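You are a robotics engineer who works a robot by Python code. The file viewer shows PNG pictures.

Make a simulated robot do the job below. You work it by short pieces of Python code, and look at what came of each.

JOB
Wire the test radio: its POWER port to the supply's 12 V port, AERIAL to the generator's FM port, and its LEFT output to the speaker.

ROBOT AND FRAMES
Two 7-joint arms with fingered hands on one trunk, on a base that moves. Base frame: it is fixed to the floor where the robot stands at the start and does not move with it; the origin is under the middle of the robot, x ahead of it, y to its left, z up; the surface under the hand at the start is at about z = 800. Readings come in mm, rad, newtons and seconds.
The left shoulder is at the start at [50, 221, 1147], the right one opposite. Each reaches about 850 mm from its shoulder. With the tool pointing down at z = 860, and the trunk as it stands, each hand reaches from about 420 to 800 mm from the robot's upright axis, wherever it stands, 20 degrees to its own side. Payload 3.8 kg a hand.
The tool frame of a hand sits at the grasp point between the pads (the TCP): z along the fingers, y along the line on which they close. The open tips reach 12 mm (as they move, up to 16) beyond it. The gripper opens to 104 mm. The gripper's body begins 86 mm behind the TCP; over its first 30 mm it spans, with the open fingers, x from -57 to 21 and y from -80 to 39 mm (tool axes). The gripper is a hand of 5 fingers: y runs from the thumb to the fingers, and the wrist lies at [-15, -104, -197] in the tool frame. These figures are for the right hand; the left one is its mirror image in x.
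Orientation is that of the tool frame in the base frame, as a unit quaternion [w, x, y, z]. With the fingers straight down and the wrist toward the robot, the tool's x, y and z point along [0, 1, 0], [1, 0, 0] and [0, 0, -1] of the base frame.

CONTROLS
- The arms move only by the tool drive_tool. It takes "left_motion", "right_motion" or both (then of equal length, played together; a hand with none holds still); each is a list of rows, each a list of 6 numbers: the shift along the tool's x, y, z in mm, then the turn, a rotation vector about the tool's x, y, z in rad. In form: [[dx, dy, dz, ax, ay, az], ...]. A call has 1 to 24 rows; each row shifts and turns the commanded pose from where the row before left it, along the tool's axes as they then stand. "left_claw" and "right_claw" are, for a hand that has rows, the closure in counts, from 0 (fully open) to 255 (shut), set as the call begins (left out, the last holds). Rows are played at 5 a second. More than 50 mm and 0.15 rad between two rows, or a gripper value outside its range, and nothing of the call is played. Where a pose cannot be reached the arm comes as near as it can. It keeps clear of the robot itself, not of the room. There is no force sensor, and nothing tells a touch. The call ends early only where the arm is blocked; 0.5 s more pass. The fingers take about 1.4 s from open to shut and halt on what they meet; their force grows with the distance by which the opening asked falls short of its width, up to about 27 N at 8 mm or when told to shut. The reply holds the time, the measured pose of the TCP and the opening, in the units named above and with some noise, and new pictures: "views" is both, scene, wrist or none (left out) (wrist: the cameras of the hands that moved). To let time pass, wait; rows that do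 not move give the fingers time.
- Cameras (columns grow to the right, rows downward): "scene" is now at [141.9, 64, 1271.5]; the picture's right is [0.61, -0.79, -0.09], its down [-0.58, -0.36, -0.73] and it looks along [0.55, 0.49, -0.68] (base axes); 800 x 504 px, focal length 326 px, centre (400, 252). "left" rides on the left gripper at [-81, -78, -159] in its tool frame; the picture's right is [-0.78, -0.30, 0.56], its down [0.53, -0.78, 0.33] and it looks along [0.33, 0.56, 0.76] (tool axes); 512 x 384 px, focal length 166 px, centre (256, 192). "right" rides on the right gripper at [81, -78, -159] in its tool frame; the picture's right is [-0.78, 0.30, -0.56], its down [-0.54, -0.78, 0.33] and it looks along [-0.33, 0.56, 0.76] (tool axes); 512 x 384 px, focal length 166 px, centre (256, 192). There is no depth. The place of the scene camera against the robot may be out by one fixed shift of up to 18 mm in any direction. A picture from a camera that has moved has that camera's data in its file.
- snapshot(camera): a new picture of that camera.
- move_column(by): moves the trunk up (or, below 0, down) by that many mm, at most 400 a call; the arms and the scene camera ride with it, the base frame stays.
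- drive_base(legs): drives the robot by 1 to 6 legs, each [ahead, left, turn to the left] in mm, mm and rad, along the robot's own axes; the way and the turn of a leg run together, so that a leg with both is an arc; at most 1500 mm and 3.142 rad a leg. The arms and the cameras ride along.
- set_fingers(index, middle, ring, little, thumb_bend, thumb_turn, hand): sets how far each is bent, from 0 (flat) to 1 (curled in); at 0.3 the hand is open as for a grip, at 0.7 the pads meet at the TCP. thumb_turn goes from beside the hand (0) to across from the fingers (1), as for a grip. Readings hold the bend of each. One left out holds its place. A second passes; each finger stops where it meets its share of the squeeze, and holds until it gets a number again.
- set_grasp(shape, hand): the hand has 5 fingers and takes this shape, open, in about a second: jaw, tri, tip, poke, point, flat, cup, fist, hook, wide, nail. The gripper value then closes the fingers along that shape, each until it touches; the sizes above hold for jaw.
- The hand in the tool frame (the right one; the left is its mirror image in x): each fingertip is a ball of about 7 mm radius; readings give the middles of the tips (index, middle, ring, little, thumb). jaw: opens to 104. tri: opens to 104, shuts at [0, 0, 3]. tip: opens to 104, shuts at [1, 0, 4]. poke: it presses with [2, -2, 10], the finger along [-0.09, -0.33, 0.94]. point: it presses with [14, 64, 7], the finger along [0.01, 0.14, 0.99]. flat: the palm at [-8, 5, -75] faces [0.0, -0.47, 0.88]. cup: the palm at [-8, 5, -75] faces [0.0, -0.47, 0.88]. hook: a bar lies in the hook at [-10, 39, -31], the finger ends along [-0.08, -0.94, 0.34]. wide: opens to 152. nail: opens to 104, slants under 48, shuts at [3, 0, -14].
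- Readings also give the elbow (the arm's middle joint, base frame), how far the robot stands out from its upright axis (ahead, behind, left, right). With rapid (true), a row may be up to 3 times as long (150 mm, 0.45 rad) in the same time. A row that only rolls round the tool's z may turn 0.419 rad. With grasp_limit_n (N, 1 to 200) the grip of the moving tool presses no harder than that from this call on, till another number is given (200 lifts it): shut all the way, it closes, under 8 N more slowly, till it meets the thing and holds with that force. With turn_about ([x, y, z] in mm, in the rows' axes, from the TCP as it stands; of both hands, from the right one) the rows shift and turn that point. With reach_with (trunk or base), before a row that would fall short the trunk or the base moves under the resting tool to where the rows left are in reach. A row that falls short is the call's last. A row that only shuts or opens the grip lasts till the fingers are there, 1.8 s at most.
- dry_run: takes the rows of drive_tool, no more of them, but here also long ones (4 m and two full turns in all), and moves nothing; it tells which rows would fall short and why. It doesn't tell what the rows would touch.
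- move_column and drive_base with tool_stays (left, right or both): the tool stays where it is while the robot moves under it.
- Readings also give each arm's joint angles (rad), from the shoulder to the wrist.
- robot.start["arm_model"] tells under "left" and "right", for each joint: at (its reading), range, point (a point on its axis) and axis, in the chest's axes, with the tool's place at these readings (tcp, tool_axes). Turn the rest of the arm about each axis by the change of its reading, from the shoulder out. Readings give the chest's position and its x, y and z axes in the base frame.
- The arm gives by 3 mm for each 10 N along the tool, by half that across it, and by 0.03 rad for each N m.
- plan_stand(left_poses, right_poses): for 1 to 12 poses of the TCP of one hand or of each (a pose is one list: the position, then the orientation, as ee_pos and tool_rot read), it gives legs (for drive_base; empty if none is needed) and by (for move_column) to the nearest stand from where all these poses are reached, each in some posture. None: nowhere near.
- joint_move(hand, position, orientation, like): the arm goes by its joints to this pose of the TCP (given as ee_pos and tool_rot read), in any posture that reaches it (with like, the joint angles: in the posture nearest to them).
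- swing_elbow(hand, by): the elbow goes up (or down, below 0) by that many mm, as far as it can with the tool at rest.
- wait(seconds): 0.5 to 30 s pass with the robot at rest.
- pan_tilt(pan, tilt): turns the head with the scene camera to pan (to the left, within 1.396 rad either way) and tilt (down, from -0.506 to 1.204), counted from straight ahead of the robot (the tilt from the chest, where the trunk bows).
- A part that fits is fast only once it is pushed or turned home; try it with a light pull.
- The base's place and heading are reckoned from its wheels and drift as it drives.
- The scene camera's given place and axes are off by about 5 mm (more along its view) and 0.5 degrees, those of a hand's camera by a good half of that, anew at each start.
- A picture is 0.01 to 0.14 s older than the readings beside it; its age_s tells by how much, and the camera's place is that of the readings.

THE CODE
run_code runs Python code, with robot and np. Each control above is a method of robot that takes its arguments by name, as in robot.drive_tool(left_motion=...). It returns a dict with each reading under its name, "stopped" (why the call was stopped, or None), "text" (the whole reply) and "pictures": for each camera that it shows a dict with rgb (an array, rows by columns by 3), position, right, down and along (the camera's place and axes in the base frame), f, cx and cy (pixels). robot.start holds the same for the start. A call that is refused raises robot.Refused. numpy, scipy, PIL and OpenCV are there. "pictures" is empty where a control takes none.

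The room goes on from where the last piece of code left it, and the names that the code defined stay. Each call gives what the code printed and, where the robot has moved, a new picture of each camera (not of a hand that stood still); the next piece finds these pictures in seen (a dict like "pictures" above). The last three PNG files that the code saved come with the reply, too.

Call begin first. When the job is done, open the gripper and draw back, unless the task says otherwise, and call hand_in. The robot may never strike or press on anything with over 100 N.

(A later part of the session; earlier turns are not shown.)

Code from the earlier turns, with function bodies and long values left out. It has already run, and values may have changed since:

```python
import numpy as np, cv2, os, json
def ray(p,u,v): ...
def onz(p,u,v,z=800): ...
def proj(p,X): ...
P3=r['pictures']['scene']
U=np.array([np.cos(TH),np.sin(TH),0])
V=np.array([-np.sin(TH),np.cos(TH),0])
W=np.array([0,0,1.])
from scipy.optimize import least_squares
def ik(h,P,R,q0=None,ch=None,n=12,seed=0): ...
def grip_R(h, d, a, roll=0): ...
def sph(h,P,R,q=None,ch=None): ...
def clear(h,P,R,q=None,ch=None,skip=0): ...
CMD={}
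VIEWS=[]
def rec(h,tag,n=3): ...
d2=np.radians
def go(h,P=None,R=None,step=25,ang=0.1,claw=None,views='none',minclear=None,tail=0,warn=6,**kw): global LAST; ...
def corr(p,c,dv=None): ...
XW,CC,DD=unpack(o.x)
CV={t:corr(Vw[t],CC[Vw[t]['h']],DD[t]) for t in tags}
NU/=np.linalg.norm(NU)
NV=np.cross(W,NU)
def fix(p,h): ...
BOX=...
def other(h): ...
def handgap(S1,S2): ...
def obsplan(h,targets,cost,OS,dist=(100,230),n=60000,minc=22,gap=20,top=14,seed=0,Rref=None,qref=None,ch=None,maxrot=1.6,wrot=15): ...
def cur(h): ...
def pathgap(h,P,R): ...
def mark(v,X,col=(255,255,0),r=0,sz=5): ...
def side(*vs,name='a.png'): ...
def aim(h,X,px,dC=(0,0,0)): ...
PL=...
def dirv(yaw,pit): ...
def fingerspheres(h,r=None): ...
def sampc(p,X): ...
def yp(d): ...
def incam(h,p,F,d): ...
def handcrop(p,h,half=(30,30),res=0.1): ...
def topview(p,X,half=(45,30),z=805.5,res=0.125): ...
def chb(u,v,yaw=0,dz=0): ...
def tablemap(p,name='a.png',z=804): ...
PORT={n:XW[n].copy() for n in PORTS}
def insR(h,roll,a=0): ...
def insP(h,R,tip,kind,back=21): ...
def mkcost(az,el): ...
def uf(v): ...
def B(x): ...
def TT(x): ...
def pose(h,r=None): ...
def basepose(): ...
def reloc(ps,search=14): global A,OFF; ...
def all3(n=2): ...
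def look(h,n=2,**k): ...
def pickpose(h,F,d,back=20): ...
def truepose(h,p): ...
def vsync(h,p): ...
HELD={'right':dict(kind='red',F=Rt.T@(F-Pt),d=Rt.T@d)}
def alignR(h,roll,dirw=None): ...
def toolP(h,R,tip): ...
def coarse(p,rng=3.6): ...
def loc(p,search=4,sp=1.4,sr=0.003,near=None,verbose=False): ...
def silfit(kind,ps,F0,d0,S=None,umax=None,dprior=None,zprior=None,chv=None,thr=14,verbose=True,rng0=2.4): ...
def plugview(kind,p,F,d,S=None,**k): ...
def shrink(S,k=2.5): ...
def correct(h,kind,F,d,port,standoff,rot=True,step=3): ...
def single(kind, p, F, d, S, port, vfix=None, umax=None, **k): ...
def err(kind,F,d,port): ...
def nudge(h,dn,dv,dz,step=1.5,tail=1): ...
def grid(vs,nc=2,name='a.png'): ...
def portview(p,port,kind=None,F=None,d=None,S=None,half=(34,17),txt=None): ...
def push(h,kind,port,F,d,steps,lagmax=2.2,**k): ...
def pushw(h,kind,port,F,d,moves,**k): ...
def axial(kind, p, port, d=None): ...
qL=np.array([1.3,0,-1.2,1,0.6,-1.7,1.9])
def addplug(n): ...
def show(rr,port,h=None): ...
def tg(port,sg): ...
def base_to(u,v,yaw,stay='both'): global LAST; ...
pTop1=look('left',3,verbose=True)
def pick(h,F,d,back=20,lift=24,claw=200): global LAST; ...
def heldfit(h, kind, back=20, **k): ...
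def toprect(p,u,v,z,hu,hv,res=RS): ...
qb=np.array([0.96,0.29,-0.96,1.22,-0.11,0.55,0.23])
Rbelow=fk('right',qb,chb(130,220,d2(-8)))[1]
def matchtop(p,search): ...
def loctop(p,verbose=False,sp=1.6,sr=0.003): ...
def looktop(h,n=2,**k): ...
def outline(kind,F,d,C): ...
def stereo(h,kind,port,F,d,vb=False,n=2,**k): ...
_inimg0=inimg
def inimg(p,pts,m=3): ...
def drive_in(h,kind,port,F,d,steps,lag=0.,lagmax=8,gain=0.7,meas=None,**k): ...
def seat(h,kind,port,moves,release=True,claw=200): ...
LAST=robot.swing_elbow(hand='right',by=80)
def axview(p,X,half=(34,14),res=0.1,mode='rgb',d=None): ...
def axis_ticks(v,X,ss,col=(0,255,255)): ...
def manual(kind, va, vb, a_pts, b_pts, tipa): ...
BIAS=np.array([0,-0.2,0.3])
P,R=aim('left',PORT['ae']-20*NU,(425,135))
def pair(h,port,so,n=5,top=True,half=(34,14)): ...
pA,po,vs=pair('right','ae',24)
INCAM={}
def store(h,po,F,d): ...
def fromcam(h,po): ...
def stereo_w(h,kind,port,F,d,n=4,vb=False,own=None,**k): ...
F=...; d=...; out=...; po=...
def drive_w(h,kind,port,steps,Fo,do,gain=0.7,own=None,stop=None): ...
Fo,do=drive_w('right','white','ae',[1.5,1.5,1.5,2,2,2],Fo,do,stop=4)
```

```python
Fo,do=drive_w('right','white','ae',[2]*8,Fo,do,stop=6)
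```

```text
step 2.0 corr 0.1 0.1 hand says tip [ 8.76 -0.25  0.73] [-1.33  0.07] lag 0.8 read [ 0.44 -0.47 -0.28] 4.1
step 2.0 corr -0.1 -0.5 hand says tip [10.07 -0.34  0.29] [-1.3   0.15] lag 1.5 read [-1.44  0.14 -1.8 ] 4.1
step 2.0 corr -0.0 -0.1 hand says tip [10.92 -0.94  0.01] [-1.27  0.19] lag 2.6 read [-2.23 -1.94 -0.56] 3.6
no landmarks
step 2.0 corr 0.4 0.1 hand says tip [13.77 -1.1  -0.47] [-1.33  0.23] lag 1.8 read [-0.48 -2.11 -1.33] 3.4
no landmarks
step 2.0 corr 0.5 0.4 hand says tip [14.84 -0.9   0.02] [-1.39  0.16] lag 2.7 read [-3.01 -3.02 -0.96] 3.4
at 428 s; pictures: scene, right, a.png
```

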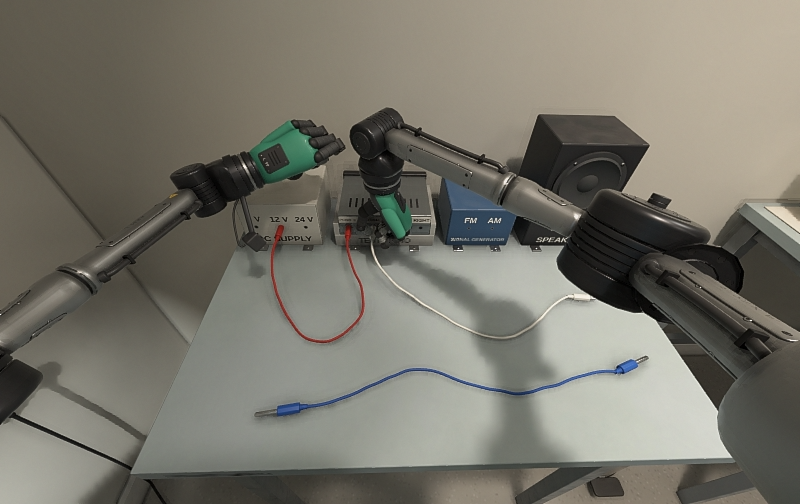

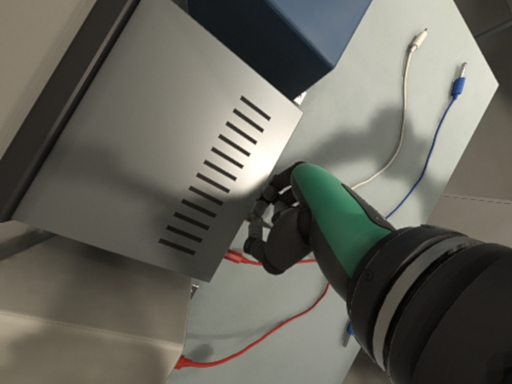

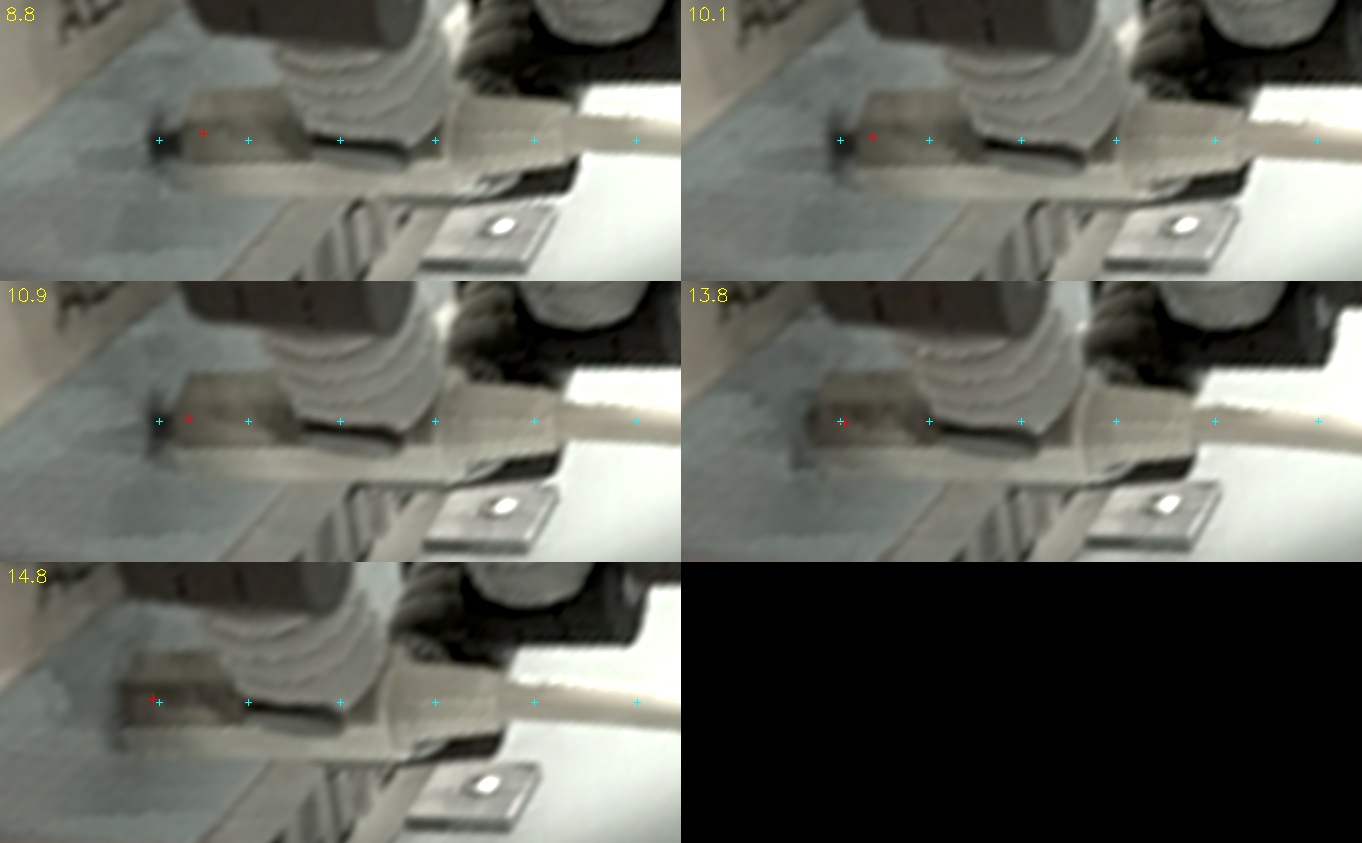

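```python
LASTLOC={}
def look(h,n=2,**k):
    p=fix(rec(h,'t',n),h); q=loc(p,**k); key=None if h=='scene' else CMD[h][0].copy()
    if 'ms' in q: LASTLOC[h]=(key,q); return q
    if h in LASTLOC and key is not None and np.allclose(LASTLOC[h][0],key):
        for a in ('position','right','down','along'): q[a]=LASTLOC[h][1][a]
    return q
LASTLOC['left']=(CMD['left'][0].copy(),[v for v in [loc(fix(p,'left'),near=PORT['ae']) for p in VIEWS[-10:-4] if p['h']=='left'] if 'ms' in v][-1])
seat('right','white','ae',[1,-6,-2,6,-4],claw=205)
```

```text
no landmarks
1 [-1.59 -1.38 -0.66] 3.4
no landmarks
-6 [ 2.87 -2.61 -2.56] 3.4
no landmarks
-2 [ 4.33 -2.6  -2.66] 3.4
no landmarks
6 [-0.82 -2.37 -2.66] 3.5
no landmarks
-4 [ 2.73 -2.43 -2.26] 3.5
21.9
no landmarks
at 435 s; pictures: scene, right, a.png
```

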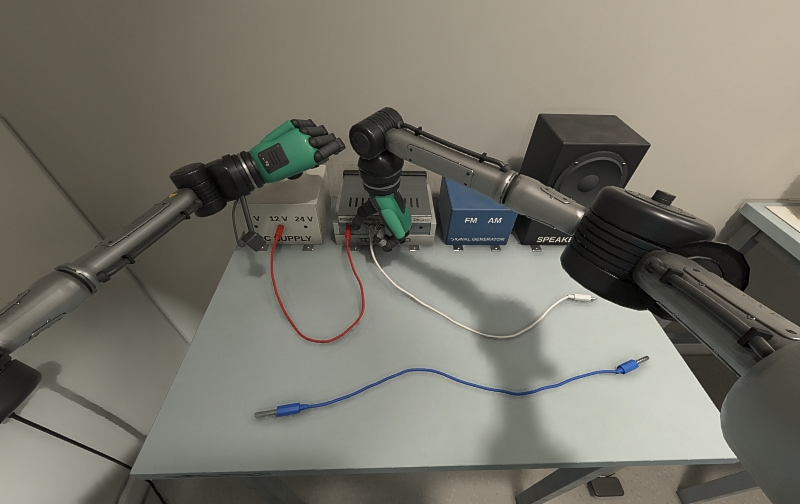

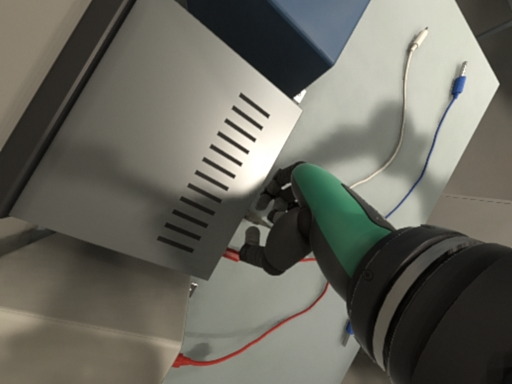

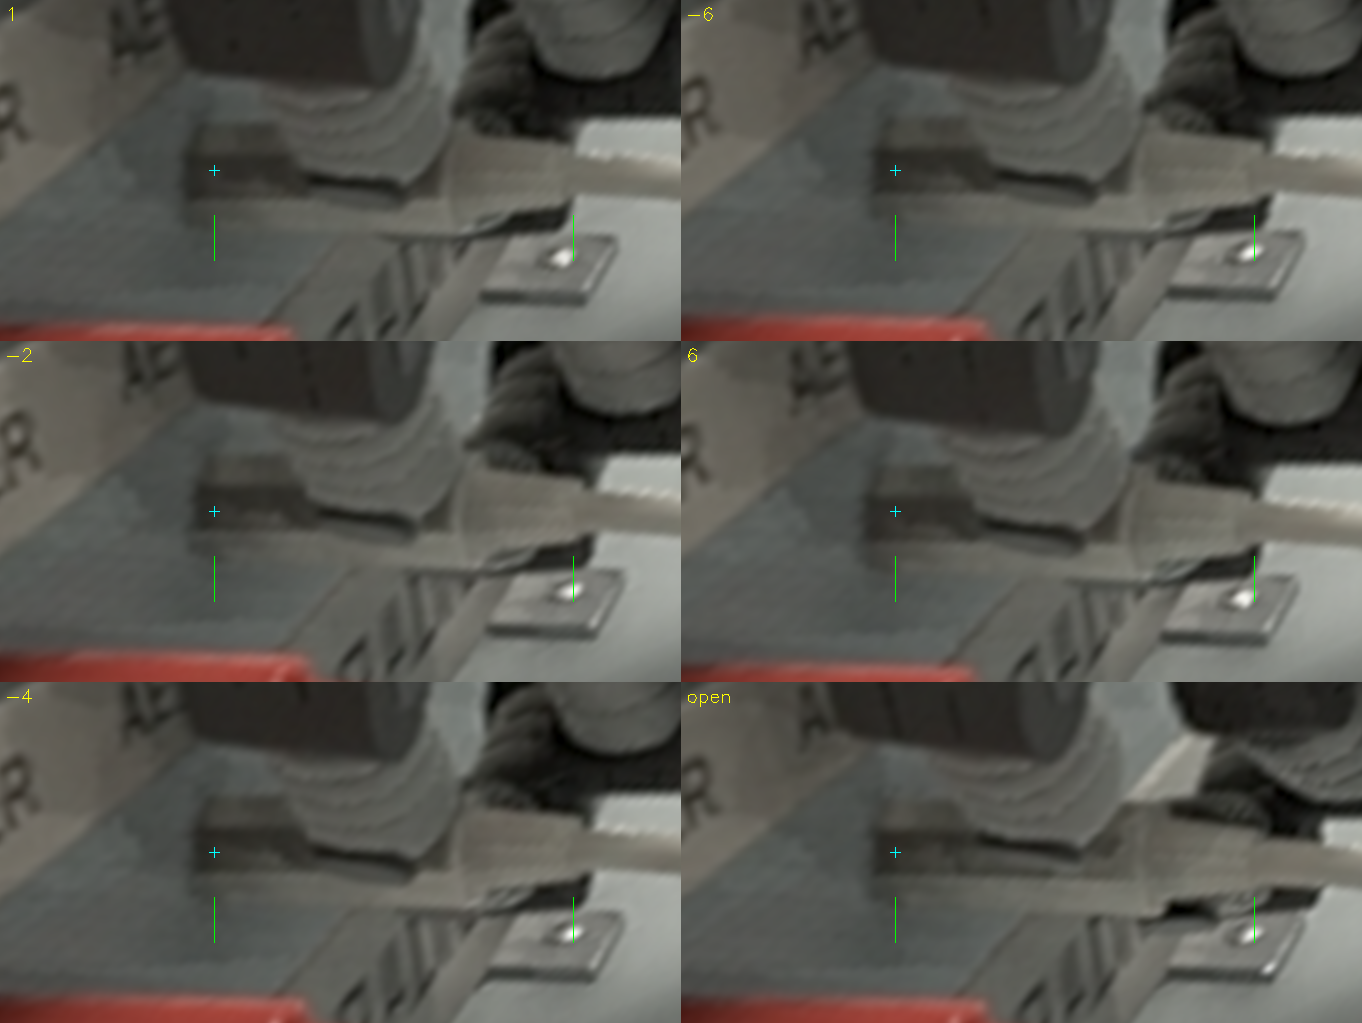

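```python
P,R=CMD['right']
print(go('right',P-35*R[:,2]-5*NU,step=6)); print(go('right',CMD['right'][0]+[-60,-30,60],step=15))
addplug('ae')
pA=look('left',4,verbose=True,near=PORT['ae']); po=looktop('right',3,verbose=True)
vs=[axview(p,PORT['ae']-20*NU) for p in (pA,po)]
for v in vs: axis_ticks(v,PORT['ae'],(0,-28,-38))
grid(vs,name='b.png')
print(go('left',CMD['left'][0]+[-50,50,50],minclear=15,step=15)); print(go('left',(680,480,1060),minclear=20))
print(go('right',(640,0,960),grip_R('right',dirv(d2(55),0),d2(35)),minclear=20),LAST['right_joint angles'])
print(go('left',(640,330,960),grip_R('left',dirv(d2(-80),0),d2(10)),minclear=20),LAST['left_joint angles'])
tablemap(look('scene',2))
ch=chb(115,-5,d2(-8)); R=insR('left',30); P=insP('left',R,PORT['fm'],'white'); o=ik('left',P,R,q0=qL,ch=ch)[0]; print(o,clear('left',P,R,o[2],ch))
OS=[sph('left',P+14*NU,R,o[2],ch),sph('left',P-40*NU,R,o[2],ch)]
for az,el in ((-50,8),(-45,45)):
    rr=obsplan('right',tg('fm',1),mkcost(az,el),OS,ch=ch,Rref=Rbelow,qref=qb,maxrot=1.3,wrot=4,n=250000,dist=(90,240),minc=18); show(rr,'fm')
```

```text
(array([ 1.75, -2.26,  0.24]), array([-0.03, -0.02,  0.07]))
(array([ 1.1 , -1.67, -1.16]), array([-0.05,  0.02, -0.06]))
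loc n=6 d [-0.19  0.94 -0.13] [-0.16  0.01 -0.08] res px 0.19
top n=12 d [0.45 0.61 2.01] [ 0.04 -0.08 -0.04] res px 0.20
(array([ 0.02, -0.15, -0.61]), array([ 0.  , -0.15,  0.12]))
(array([ 1.25,  0.36, -1.4 ]), array([-0.04, -0.18, -0.03]))
(array([ 1.69, -1.2 , -1.5 ]), array([0.01, 0.13, 0.01])) [1.159, 1.876, -1.213, 2.349, 0.808, -0.756, 1.939]
(array([-0.75,  0.94,  0.7 ]), array([-0.  ,  0.25, -0.16])) [1.761, 0.45, -1.625, 1.805, 1.0, -1.25, 1.492]
(np.float64(0.025657844757510293), np.float64(0.3805147253021117), array([ 1.43,  0.63, -1.39,  1.36,  1.27, -1.63,  2.41]), array([ 460.17,  319.55, 1082.19])) (13.7, 'rad', 5)
cost 77 P [710.  26. 978.] z [0.72 0.69 0.03] cam [582. -71. 861.] px [116. 277.] rot 0.26 [ 0.89  0.28 -0.99  1.17  0.01  0.87  0.14]
cost 81 P [728. -24. 983.] z [0.99 0.12 0.03] cam [573. -71. 869.] px [122. 133.] rot 0.57 [ 0.57  0.28 -0.71  1.64 -0.35  0.17 -0.28]
cost 84 P [615.  58. 970.] z [0.39 0.91 0.1 ] cam [ 630. -116.  876.] px [ 52. 276.] rot 1.11 [ 1.12  0.39 -1.21  1.29 -0.47  1.14 -0.17]
cost 85 P [720.  18. 964.] z [ 0.82  0.57 -0.04] cam [571. -60. 859.] px [129. 247.] rot 0.13 [ 0.79  0.3  -0.93  1.3   0.02  0.65  0.04]
[(array([-43.,   2.]), 231, ''), (array([-42.,   4.]), 239, ''), (array([-59.,   6.]), 237, ''), (array([-39.,   2.]), 233, '')]
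cost 136 P [731.   9. 971.] z [ 0.89  0.43 -0.16] cam [543.  -3. 909.] px [125. 288.] rot 0.61 [ 0.54  0.12 -0.69  1.47  0.34  0.34 -0.15]
cost 142 P [713. -31. 956.] z [ 0.9  -0.1  -0.41] cam [529.  38. 929.] px [102. 200.] rot 0.89 [ 0.43  0.09 -0.76  1.76 -1.1  -0.58  0.89]
cost 144 P [726.  14. 980.] z [0.88 0.47 0.02] cam [564. -24. 871.] px [ 99. 279.] rot 0.36 [ 0.69  0.2  -0.84  1.32  0.22  0.64 -0.13]
cost 144 P [705. -80. 963.] z [ 0.88 -0.38 -0.29] cam [533.  -1. 901.] px [89. 88.] rot 0.98 [ 0.45  0.19 -0.8   1.83 -1.09 -0.7   0.54]
[(array([-23.,  14.]), 234, ''), (array([-12.,  19.]), 240, ''), (array([-31.,   5.]), 218, ''), (array([-22.,  12.]), 239, '')]
at 450 s; pictures: scene, right, left, b.png, a.png
```

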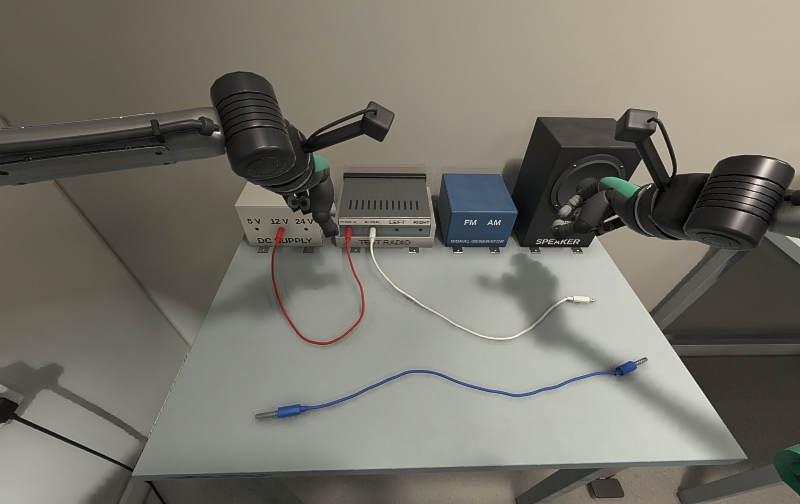

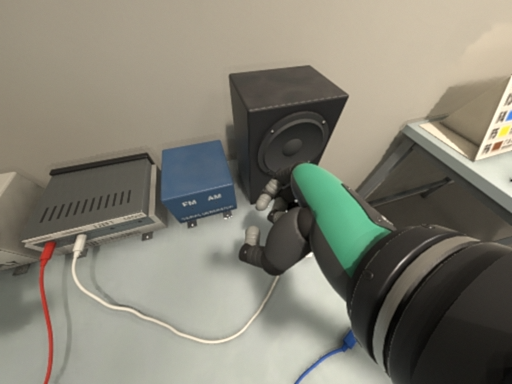

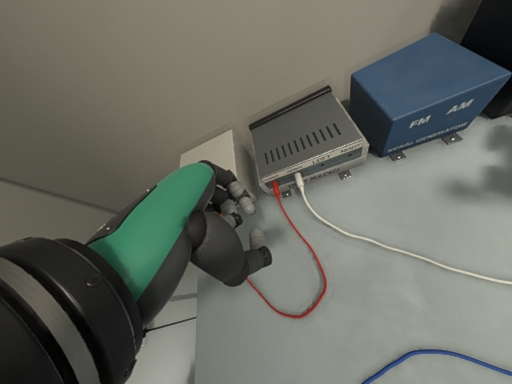

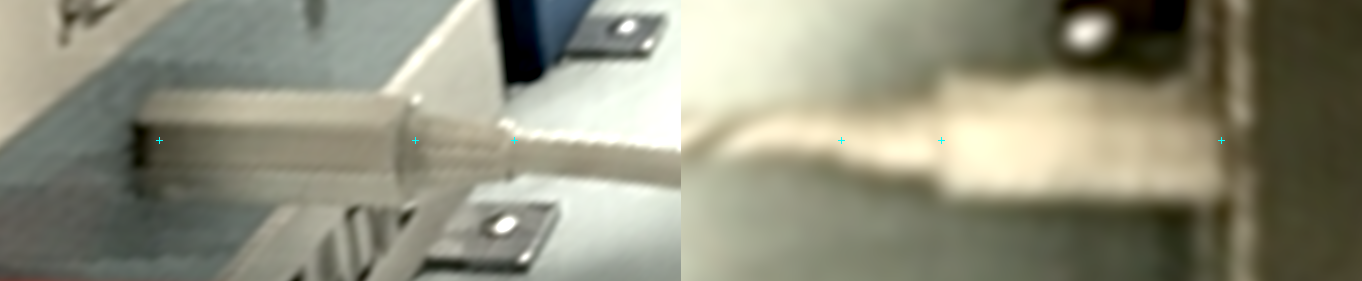

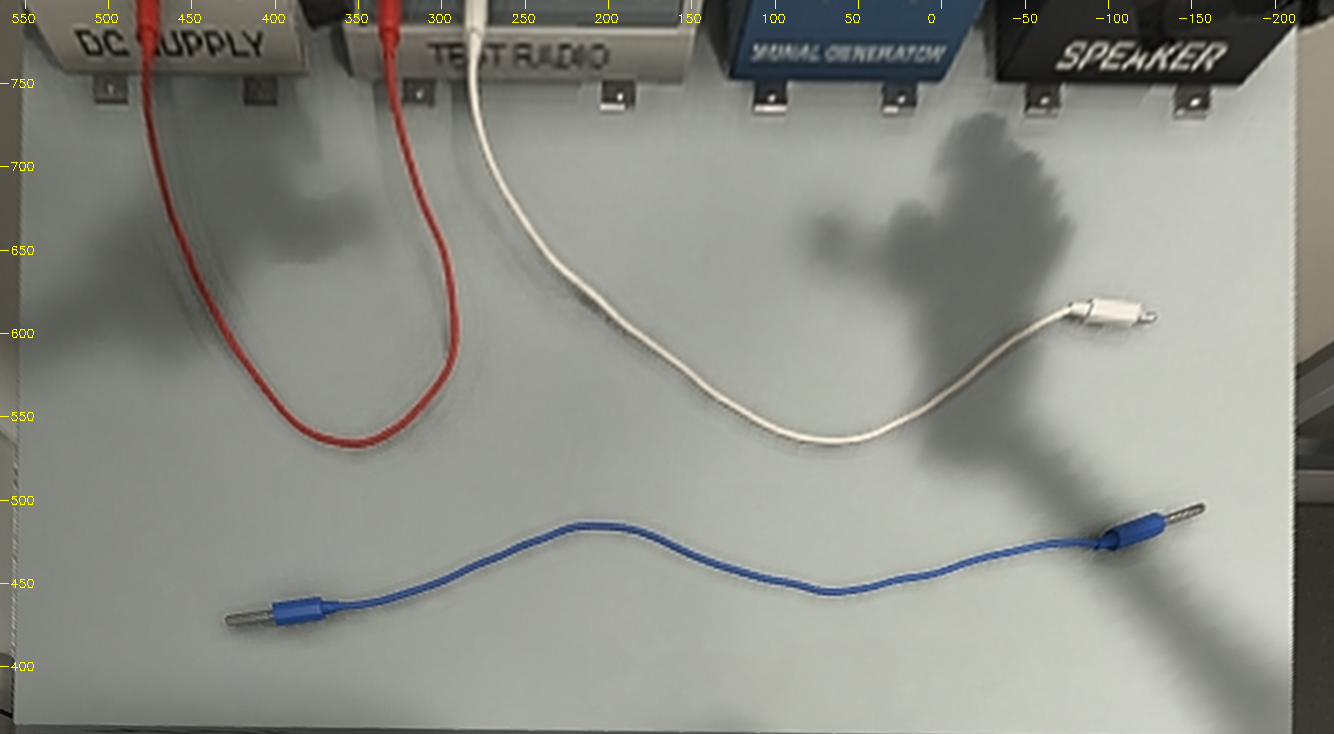

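```python
for n,(u,v) in dict(a=(287,165),b=(437,243),c=(440,103)).items(): print(n,onz(corr(dict(P2_ if False else {},**{k:(np.stack([U,V,W],1).T@np.array(x) if k in('position','right','down','along') else x) for k,x in robot.start['pictures']['scene'].items()}),CC['scene']),400,400,800)) if False else None
A0=np.stack([U,V,W],1); p=corr({k:(A0.T@np.array(x) if k in('position','right','down','along') else x) for k,x in P3.items()},CC['scene'])
print('other table corner',onz(p,677,190,800))
BOX['table2']=((360,-1500,0),(931,-620,830)); BOX['chart']=((700,-1100,800),(931,-680,1150))
print(go('right',(640,-150,980),minclear=20)); print(go('left',(640,180,940),minclear=20))
base_to(110,130,0)
print(go('right',(640,-330,1000),minclear=20)); print(go('left',(630,40,900),grip_R('left',dirv(d2(-92),0),0),minclear=20))
base_to(112,-5,-8)
robot.pan_tilt(pan=0.3,tilt=0.65)
reloc(all3()); print(basepose(),LAST['right_joint angles'],LAST['left_joint angles'])
```

```text
other table corner [ 906.1  -660.08  800.  ]
(array([ 0.22, -0.65, -3.7 ]), array([ 0.06,  0.07, -0.16]))
(array([-0.84, -0.04, -0.9 ]), array([-0.  ,  0.25, -0.16]))
None []
base [109.23 132.53] 0.16752180604246367 L [639.44 181.26 937.6 ] [ 400.63  517.03 1156.1 ] R [ 641.53 -149.5   975.6 ] [ 212.06 -380.11 1134.8 ]
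(array([ 0.31, -1.11, -1.  ]), array([0., 0., 0.]))
(array([-0.67,  0.95,  1.7 ]), array([-0.06,  0.1 ,  0.  ]))
None []
base [106.8   -8.62] -7.166337971632074 L [627.4   43.41 902.2 ] [ 431.12  372.13 1160.2 ] R [ 640.36 -327.48 1000.4 ] [ 193.42 -520.72 1112.6 ]
reloc [7, 5, 17] [-1.78 -4.49] -0.5842953533797137 med res 0.24666975548916525
[105.29  -6.55  -0.14] [1.18, 1.309, -0.97, 2.044, 1.021, -0.974, 1.492] [1.791, 0.833, -1.803, 2.08, 0.876, -1.29, 1.499]
at 472 s; pictures: scene, right, left
```

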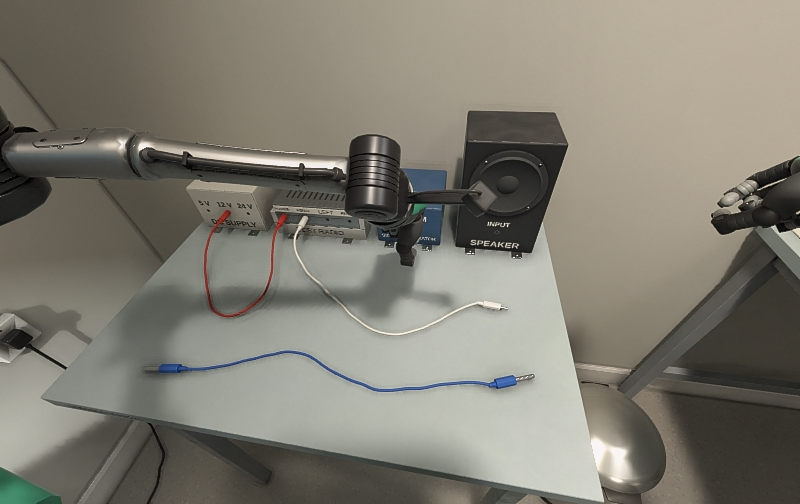

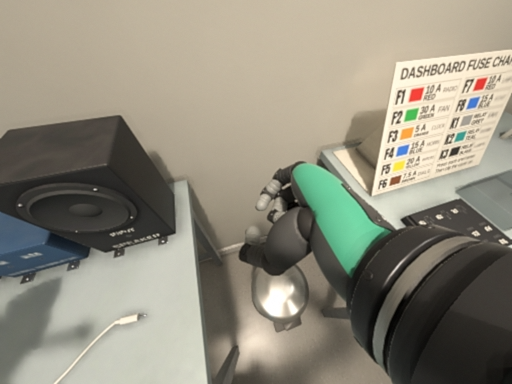

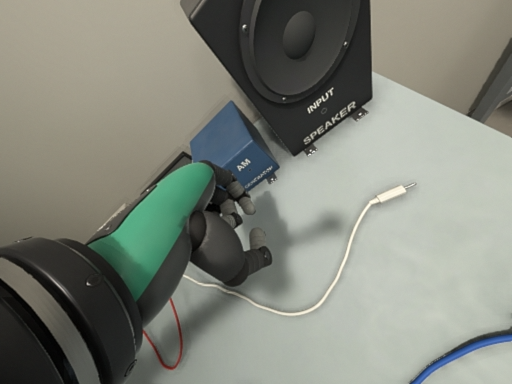

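```python
F=np.array([611,-117,805.8]); d=dirv(d2(-93),0); Pg,Rg=pickpose('left',F,d)
print(go('left',Pg+[-8,10,35],Rg,minclear=12,claw=200),LAST['left_joint angles'],handgap(cur('left'),cur('right')))
pl=look('left',3,verbose=True); S=shrink(fingerspheres('left')); vsync('left',pl)
tv=topview(pl,(611,-105))
F,d=silfit('white',[pl],F,d,S,zprior=805.8,rng0=3,thr=8); print(F,yp(d))
side(tv,plugview('white',pl,F,d,S))
```

```text
(array([ 0.13, -0.16, -1.2 ]), array([ 0.12, -0.2 , -0.15])) [1.632, 0.391, -1.838, 1.813, 0.754, -1.339, 1.707] 124.44422774667368
loc n=4 d [-0.36 -1.58 -0.3 ] [ 0.01  0.05 -0.11] res px 0.11
vsync left [-0.18 -0.22 -0.63] [ 0.13 -0.2  -0.2 ] read-true [ 0.31  0.06 -0.57]
sil n [29] med res 0.13 dr [-1.    0.16]
[ 608.94 -117.4   805.8 ] [-96.63  -0.  ]
at 474 s; pictures: scene, left, a.png
```

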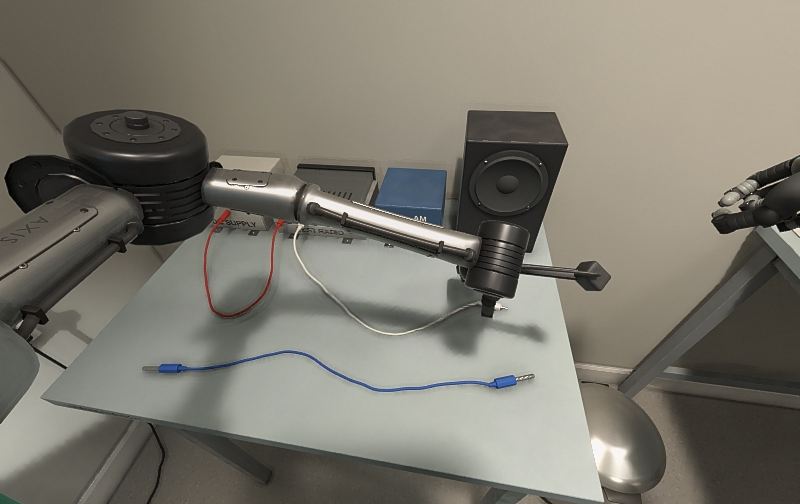

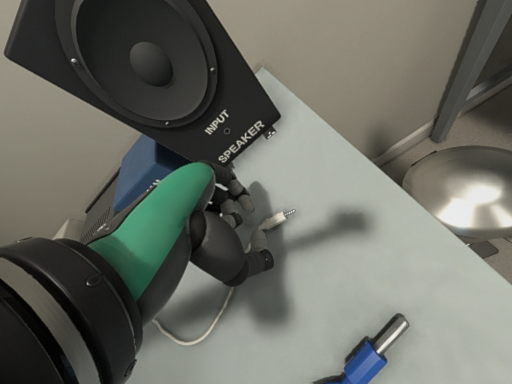

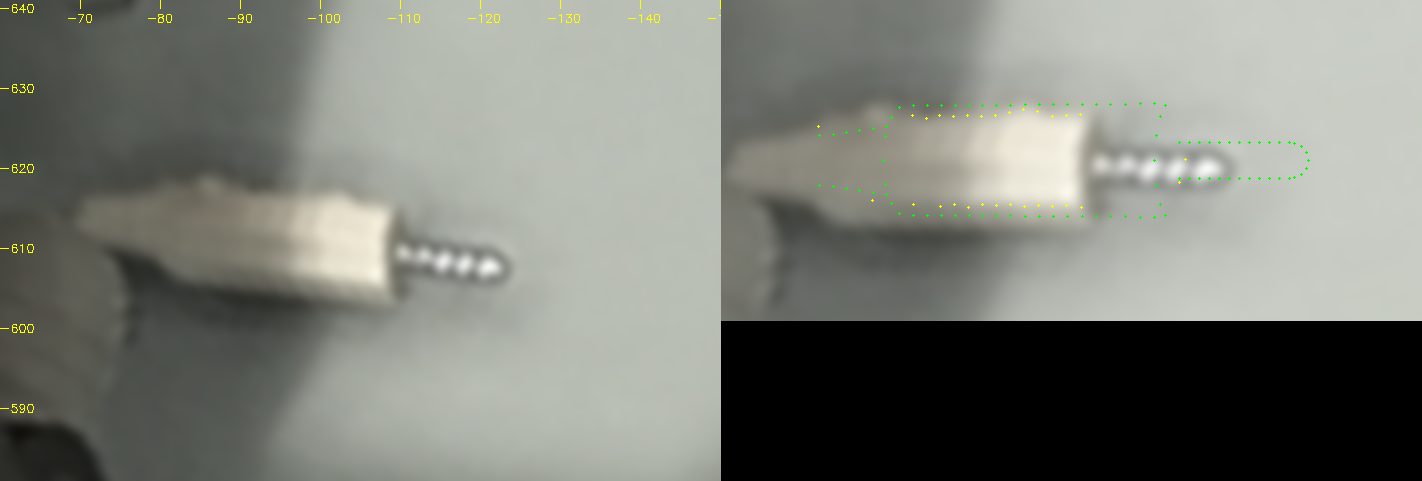

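```python
F=tv['xy'](397,255); d=tv['xy'](510,269)-tv['xy'](90,216); d/=np.linalg.norm(d); print(F,yp(d))
Pg,Rg=pick('left',F,d,back=20.5)
assert 3<LAST['left_opening']<9
v0=handcrop(rec('left','t',3),'left',(23,30))
HELD['left']=dict(kind='white',F=np.array([-24.8,-1.2,-11.3]),d=np.array([-1,-0.02,0.035]))
R=alignR('left',30); P=toolP('left',R,PORT['fm']-45*NU); print(P,clear('left',P,R))
print(go('left',(630,0,900),grip_R('left',dirv(d2(-55),0),0,d2(-12)),step=12,ang=0.06,minclear=10),LAST['left_opening'])
print(go('left',P+[-15,10,50],R,step=12,ang=0.06,minclear=10),LAST['left_opening'],LAST['left_joint angles'])
print(go('left',P,R,step=8,minclear=10),LAST['left_opening'])
po=looktop('left',3,verbose=True)
side(v0,handcrop(po,'left',(23,30)))
OS=[cur('left'),sph('left',CMD['left'][0]+59*NU,CMD['left'][1],LAST['left_joint angles'])]
rA=obsplan('right',tg('fm',1),mkcost(-50,8),OS,Rref=Rbelow,qref=qb,maxrot=1.3,wrot=4,n=400000,dist=(90,240),minc=16); show(rA,'fm')
```

```text
[ 609.12 -109.62  805.5 ] [-97.19   0.  ]
vis-cmd [-0.57 -0.04  0.84]
zs [np.float64(-0.20000000000004547), np.float64(0.5), np.float64(0.599999999999909)]
down (array([0.72, 0.18, 1.1 ]), array([ 0.01, -0.26,  0.16])) [632.97 -91.05 808.58 596.1  -86.91 808.92]
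shut (array([ 0.94, -0.04,  1.  ]), array([ 0.01, -0.26,  0.16])) 7.7
lift (array([-0.58,  0.25, -0.3 ]), array([ 0.01, -0.26,  0.16])) 6.1
5.0
4.8 [ -4.2   7.5 -13.9  -3.  -10.6 -15.5]
[667.49  82.53 840.8 ] (29.3, 'table', 3)
(array([ 2.33,  0.67, -1.1 ]), array([-0.28,  0.36,  0.24])) 4.8
(array([ 1.74, -0.39, -1.2 ]), array([-0.24,  0.31,  0.02])) 4.7 [1.567, 0.806, -1.485, 1.686, 1.396, -1.658, 2.606]
(array([ 0.43,  0.01, -0.4 ]), array([-0.13,  0.29,  0.03])) 4.7
no top landmarks
cost 80 P [ 710.  -21. 1022.] z [0.85 0.34 0.41] cam [ 629. -106.  862.] px [67. 86.] rot 0.81 [ 0.74  0.32 -0.78  1.39 -0.2   0.72 -0.58]
cost 81 P [616.  60. 964.] z [0.47 0.87 0.16] cam [ 617. -109.  859.] px [ 63. 274.] rot 1.04 [ 1.05  0.39 -1.17  1.31 -0.45  1.07 -0.23]
cost 83 P [ 695.   -2. 1009.] z [0.74 0.61 0.28] cam [ 625. -117.  863.] px [ 63. 173.] rot 0.66 [ 0.9   0.36 -0.94  1.26 -0.2   0.93 -0.27]
cost 87 P [ 664.    3. 1017.] z [0.69 0.43 0.58] cam [ 634. -114.  860.] px [85. 80.] rot 1.17 [ 0.71  0.36 -0.82  1.46 -0.35  0.81 -0.82]
[(array([-58.,   3.]), 229, ''), (array([-56.,   2.]), 237, ''), (array([-58.,   3.]), 240, ''), (array([-60.,   2.]), 232, '')]
at 490 s; pictures: scene, left, a.png
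```

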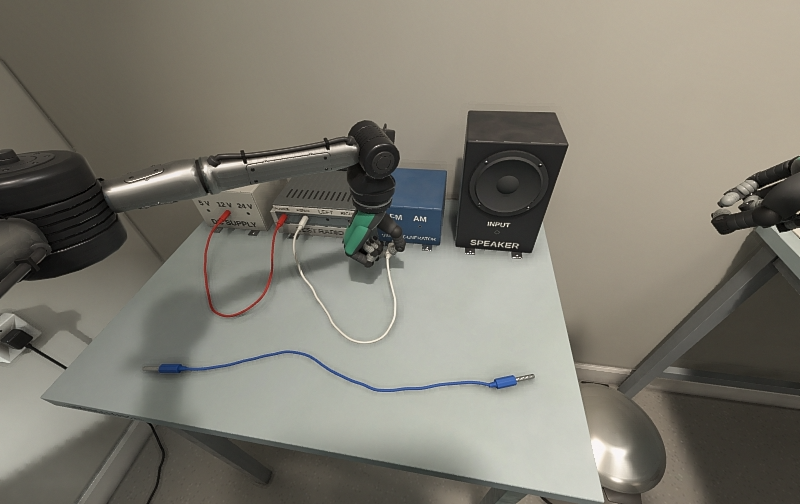

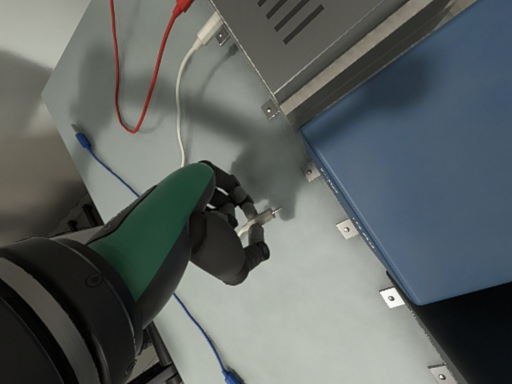

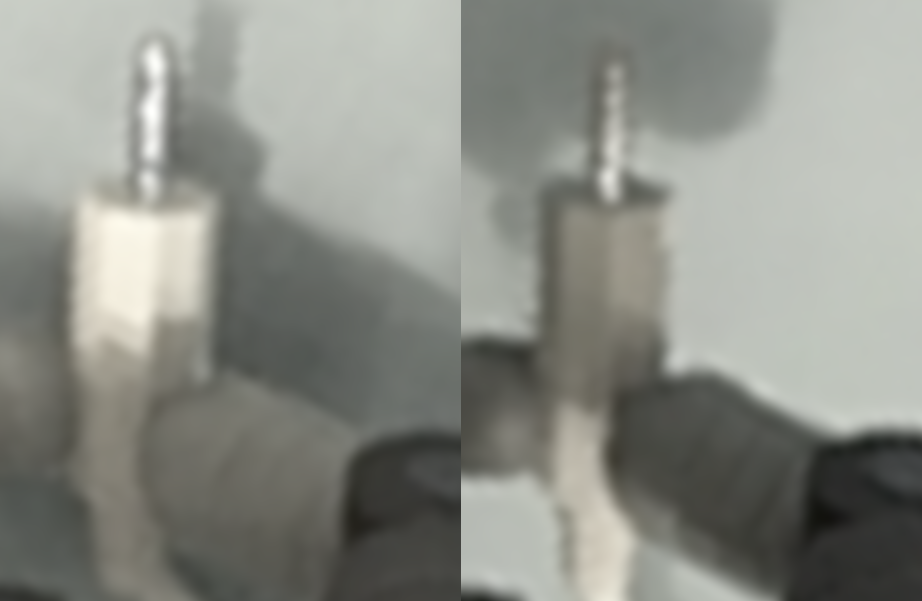

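```python
GEN=dict(vl=127.5,vr=-0.3,zt=897.5,r=2.0)
def genpts(C,G_,which=('l','r','f')):
    # silhouette points of the bevelled top edges, seen from C
    out=[]; r=G_['r']; vc=63.66; O=np.array([uf(vc),vc,0])
    def edge(c,ax,o1):
        # c: point on the bevel's axis, ax: edge direction, o1: outward horizontal
        w=c-C; w=w-ax*(w@ax); L=np.linalg.norm(w); w/=L; n=np.cross(ax,w); n*=np.sign(n@(o1+W))
        if n@o1<0.03 or n@W<0.03: return
        out.append((c+r*n,n))
    for s in np.arange(6,70,4.):
        if 'l' in which: edge(O+s*NU+(G_['vl']-r-vc)*NV+(G_['zt']-r)*W,NU,NV)
        if 'r' in which: edge(O+s*NU+(G_['vr']+r-vc)*NV+(G_['zt']-r)*W,NU,-NV)
    if 'f' in which:
        for s in np.arange(-56,57,7.): edge(O+r*NU+s*NV+(G_['zt']-r)*W,NV,-NU)
    return out
def blueedge(p,X,N,rng=3.,thr=12):
    if not _inimg0(p,np.array([X-5*N,X+5*N]),2).all(): return None
    ts=np.arange(-rng-1.6,rng+1.61,0.1); pr_=sampc(p,X+ts[:,None]*N)@np.array([-1,0,1.]); gd=pr_[:-16]-pr_[16:]; i=int(np.argmax(gd))
    if gd[i]<thr or i<6 or i>len(gd)-7: return None
    j=i+8; a_,b_=pr_[j-13],pr_[j+13]; return ts[j-13]+0.1*(np.clip((pr_[j-13:j+14]-b_)/(a_-b_),0,1).sum()-0.5)
cands=[loc(CV[t]) for t in ('r1','r2','r5','r6','v6','v2')]+[pTop1]
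for p in [v for v in VIEWS if v['h']=='right' and v['tag']=='t' and abs(v['cmd'][0][0]-650)<60 and v['cmd'][0][2]>820 and abs(v['cmd'][0][1]-150)<170][::3][:8]:
    q=loc(fix(p,'right'))
    if 'ms' in q and len(q['ms'])>6: cands.append(q)
rowsA=[];rb=[]
for p in cands:
    for w_ in 'lr':
        m=[(blueedge(p,X,N),N) for X,N in genpts(p['position'],GEN,(w_,))]; m=[(t,N) for t,N in m if t is not None]
        if len(m)>5:
            t=np.median([a for a,_ in m]); N=m[0][1]; print(p['tag'],p['position'].round(),w_,len(m),round(t,2),round(np.std([a for a,_ in m]),2),N)
            rowsA.append([N@NV*(w_=='l'),N@NV*(w_=='r'),N[2]]); rb.append(t)
sol=np.linalg.lstsq(np.array(rowsA),np.array(rb),rcond=None)[0]; print(sol,np.array(rowsA)@sol-rb)
```

```text
no landmarks
no landmarks
r1 [ 571.   82. 1061.] l 16 -0.02 0.07 [0.01 0.96 0.26]
r1 [ 571.   82. 1061.] r 12 0.2 0.28 [-0.01 -0.9   0.43]
r2 [542. 110. 984.] l 16 -0.09 0.04 [0.01 0.98 0.2 ]
r2 [542. 110. 984.] r 8 -0.55 0.3 [-0.01 -0.64  0.76]
r5 [ 538.   -7. 1056.] l 16 -1.3 0.07 [0.01 0.76 0.64]
r6 [ 556.  147. 1072.] r 7 0.2 0.15 [-0.01 -0.78  0.63]
[ 0.34 -1.52 -2.06] [-0.19  0.3   0.01 -0.05  0.24 -0.31]
at 490 s; pictures: none, as the robot has not moved
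```

```python
Am=np.array(rowsA); rb2=np.array(rb)-Am[:,0]*(63.66+64-127.5)-Am[:,1]*(63.66-64+0.3)
s2=np.linalg.lstsq(np.c_[Am[:,0]-Am[:,1],Am[:,2]],rb2,rcond=None)[0]; print(s2,np.c_[Am[:,0]-Am[:,1],Am[:,2]]@s2-rb2)
GEN.update(vl=127.66+s2[0],vr=-0.34-s2[0],zt=897.5+s2[1]); print(GEN)
def locgen(p,verbose=False):
    q=p
    for it in range(3):
        ms=[]
        for X,N in genpts(q['position'],GEN):
            t=blueedge(q,X,N,rng=4. if it==0 else 2.5)
            if t is not None:
                a_=proj(q,X+t*N); b_=proj(q,X+(t+1)*N); tg_=np.cross(N,X-q['position']); tg_/=np.linalg.norm(tg_); e_=proj(q,X+t*N+tg_)-a_; n_=np.array([-e_[1],e_[0]]); n_/=np.linalg.norm(n_); ms.append((X,a_,n_))
        def fr(x):
            c=corr(p,np.zeros(6),x); r_=np.array([(proj(c,X)-a_)@n_ for X,a_,n_ in ms])/0.5; return np.r_[r_,x[:3]/1.6,x[3:]/0.0025]
        o=least_squares(fr,np.zeros(6),loss='soft_l1',x_scale=[1,1,1,.003,.003,.003]); q=corr(p,np.zeros(6),o.x)
    if verbose: print('gen n=%d'%len(ms),o.x[:3],np.degrees(o.x[3:]),'res px %.2f'%(np.median(np.abs(o.fun[:-6]))*0.5))
    q['ms']=ms; return q
def lookgen(h,n=2,**k): return locgen(fix(rec(h,'t',n),h),**k)
po=lookgen('left',3,verbose=True)
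OA=(rA[2][1],rA[2][2])
Pm=np.array([620,-200,1080.]); print(pathgap('right',Pm,OA[1])); print(go('right',Pm,OA[1],minclear=25,claw=215),LAST['right_joint angles'])
P2=OA[0]+[-45,-30,30]; print(pathgap('right',P2,OA[1])); 
```

```text
[ 0.14 -0.95] [ 0.06 -0.44  0.19 -0.06  0.92 -0.66]
{'vl': np.float64(127.79944325223234), 'vr': np.float64(-0.4794432522323379), 'zt': np.float64(896.5516922311349), 'r': 2.0}
gen n=25 [ 0.   -2.52 -1.98] [-0.02 -0.01 -0.05] res px 0.07
(np.float64(215.90458271551444), 114.1)
(array([ 1.85, -0.88,  1.6 ]), array([0.23, 0.02, 0.15])) [1.279, 1.093, -1.436, 1.63, -2.716, -1.147, 2.731]
(np.float64(46.9119053944944), 53.7)
at 497 s; pictures: scene, right
```

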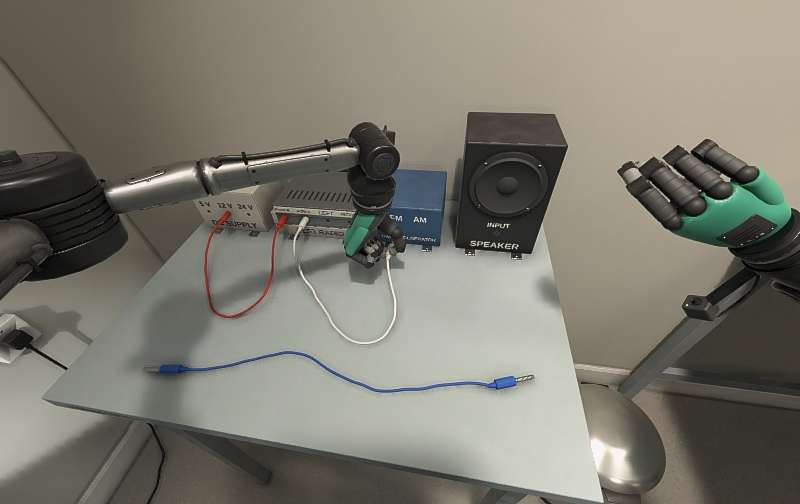

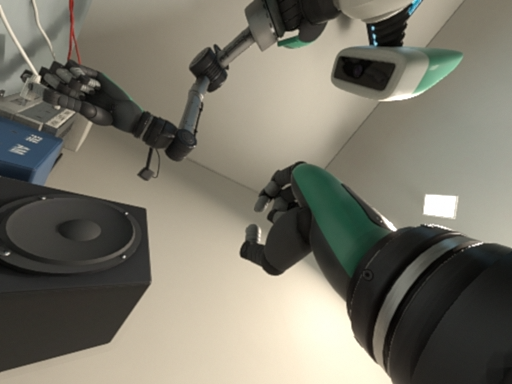

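```python
print(go('right',P2,OA[1],minclear=20,step=20),LAST['right_joint angles'],TT(LAST['right_elbow']))
print(pathgap('right',*OA)); print(go('right',*OA,minclear=14,step=10),LAST['right_joint angles'],TT(LAST['right_elbow']))
def pair(h,port,so,n=5,own=None,half=(34,14),modes=('rgb','chroma')):
    pA=look(other(h),n,near=PORT[port],verbose=True); po=(own or looktop)(h,n,verbose=True)
    Xc=PORT[port]-(so+20)*NU; vs=[axview(p,Xc,mode=m,half=half) for m in modes for p in (pA,po)]
    for v in vs: axis_ticks(v,PORT[port],range(-100,1,10))
    grid(vs); return pA,po,vs
pA,po,vs=pair('left','fm',45,own=lookgen)
```

```text
(array([ 1.78, -0.24, -0.47]), array([0.23, 0.02, 0.15])) [1.358, 0.696, -1.632, 1.566, -2.517, -0.923, 2.402] [ 333.08 -423.57 1060.1 ]
(np.float64(26.03532104256999), 23.6)
(array([ 0.22, -0.45, -0.67]), array([0.23, 0.02, 0.15])) [1.365, 0.48, -1.693, 1.269, -2.487, -1.021, 2.412] [ 371.44 -375.56 1051.1 ]
loc n=11 d [ 0.58 -0.5   0.51] [-0.19 -0.08 -0.21] res px 0.34
gen n=24 [ 0.01 -2.44 -2.01] [-0.01  0.   -0.04] res px 0.04
at 501 s; pictures: scene, right, a.png
```

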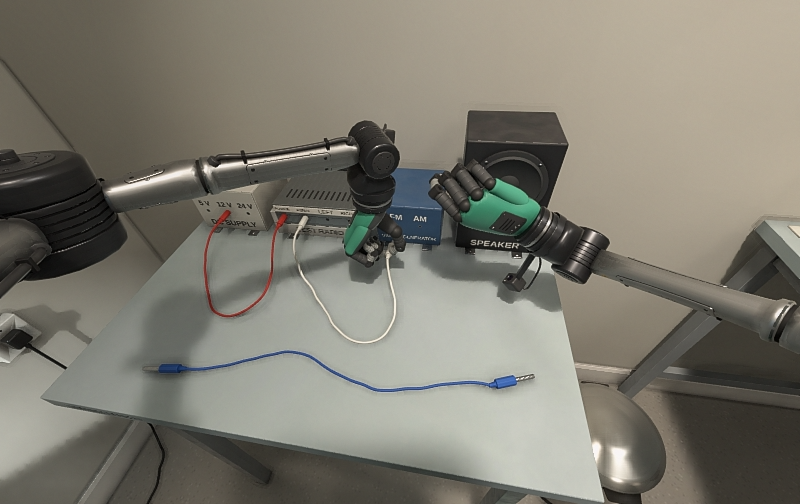

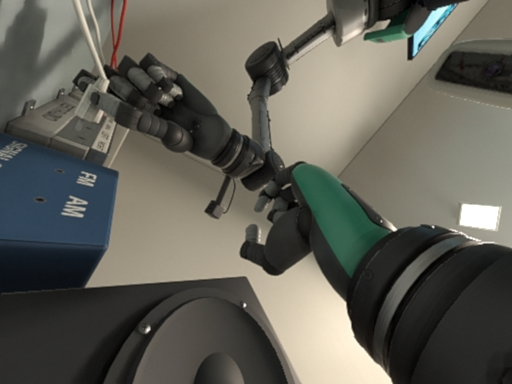

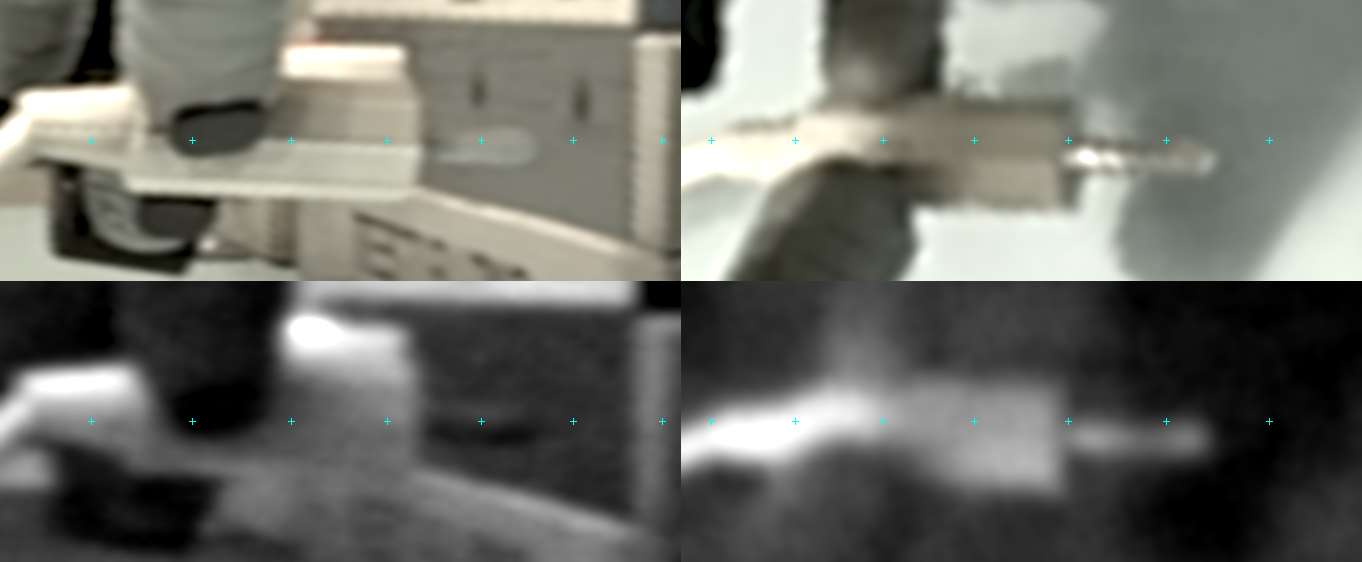

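```python
F,d=manual('white',vs[0],vs[1],[(520,147.5),(70,128)],[(1200-681,159.5),(760-681,149.5)],(540,148)); print(err('white',F,d,'fm'),yp(d))
F,d=correct('left','white',F,d,'fm',17,step=5)
pA,po,vs=pair('left','fm',17,own=lookgen)
```

```text
[-44.43  -1.93  -0.64] [-1.96 -2.32]
loc n=3 d [ 0.61 -0.99  0.28] [-0.   -0.04 -0.08] res px 0.18
gen n=49 [ 0.25 -1.58 -1.45] [-0.02 -0.01 -0.07] res px 0.05
at 503 s; pictures: scene, left, a.png
```

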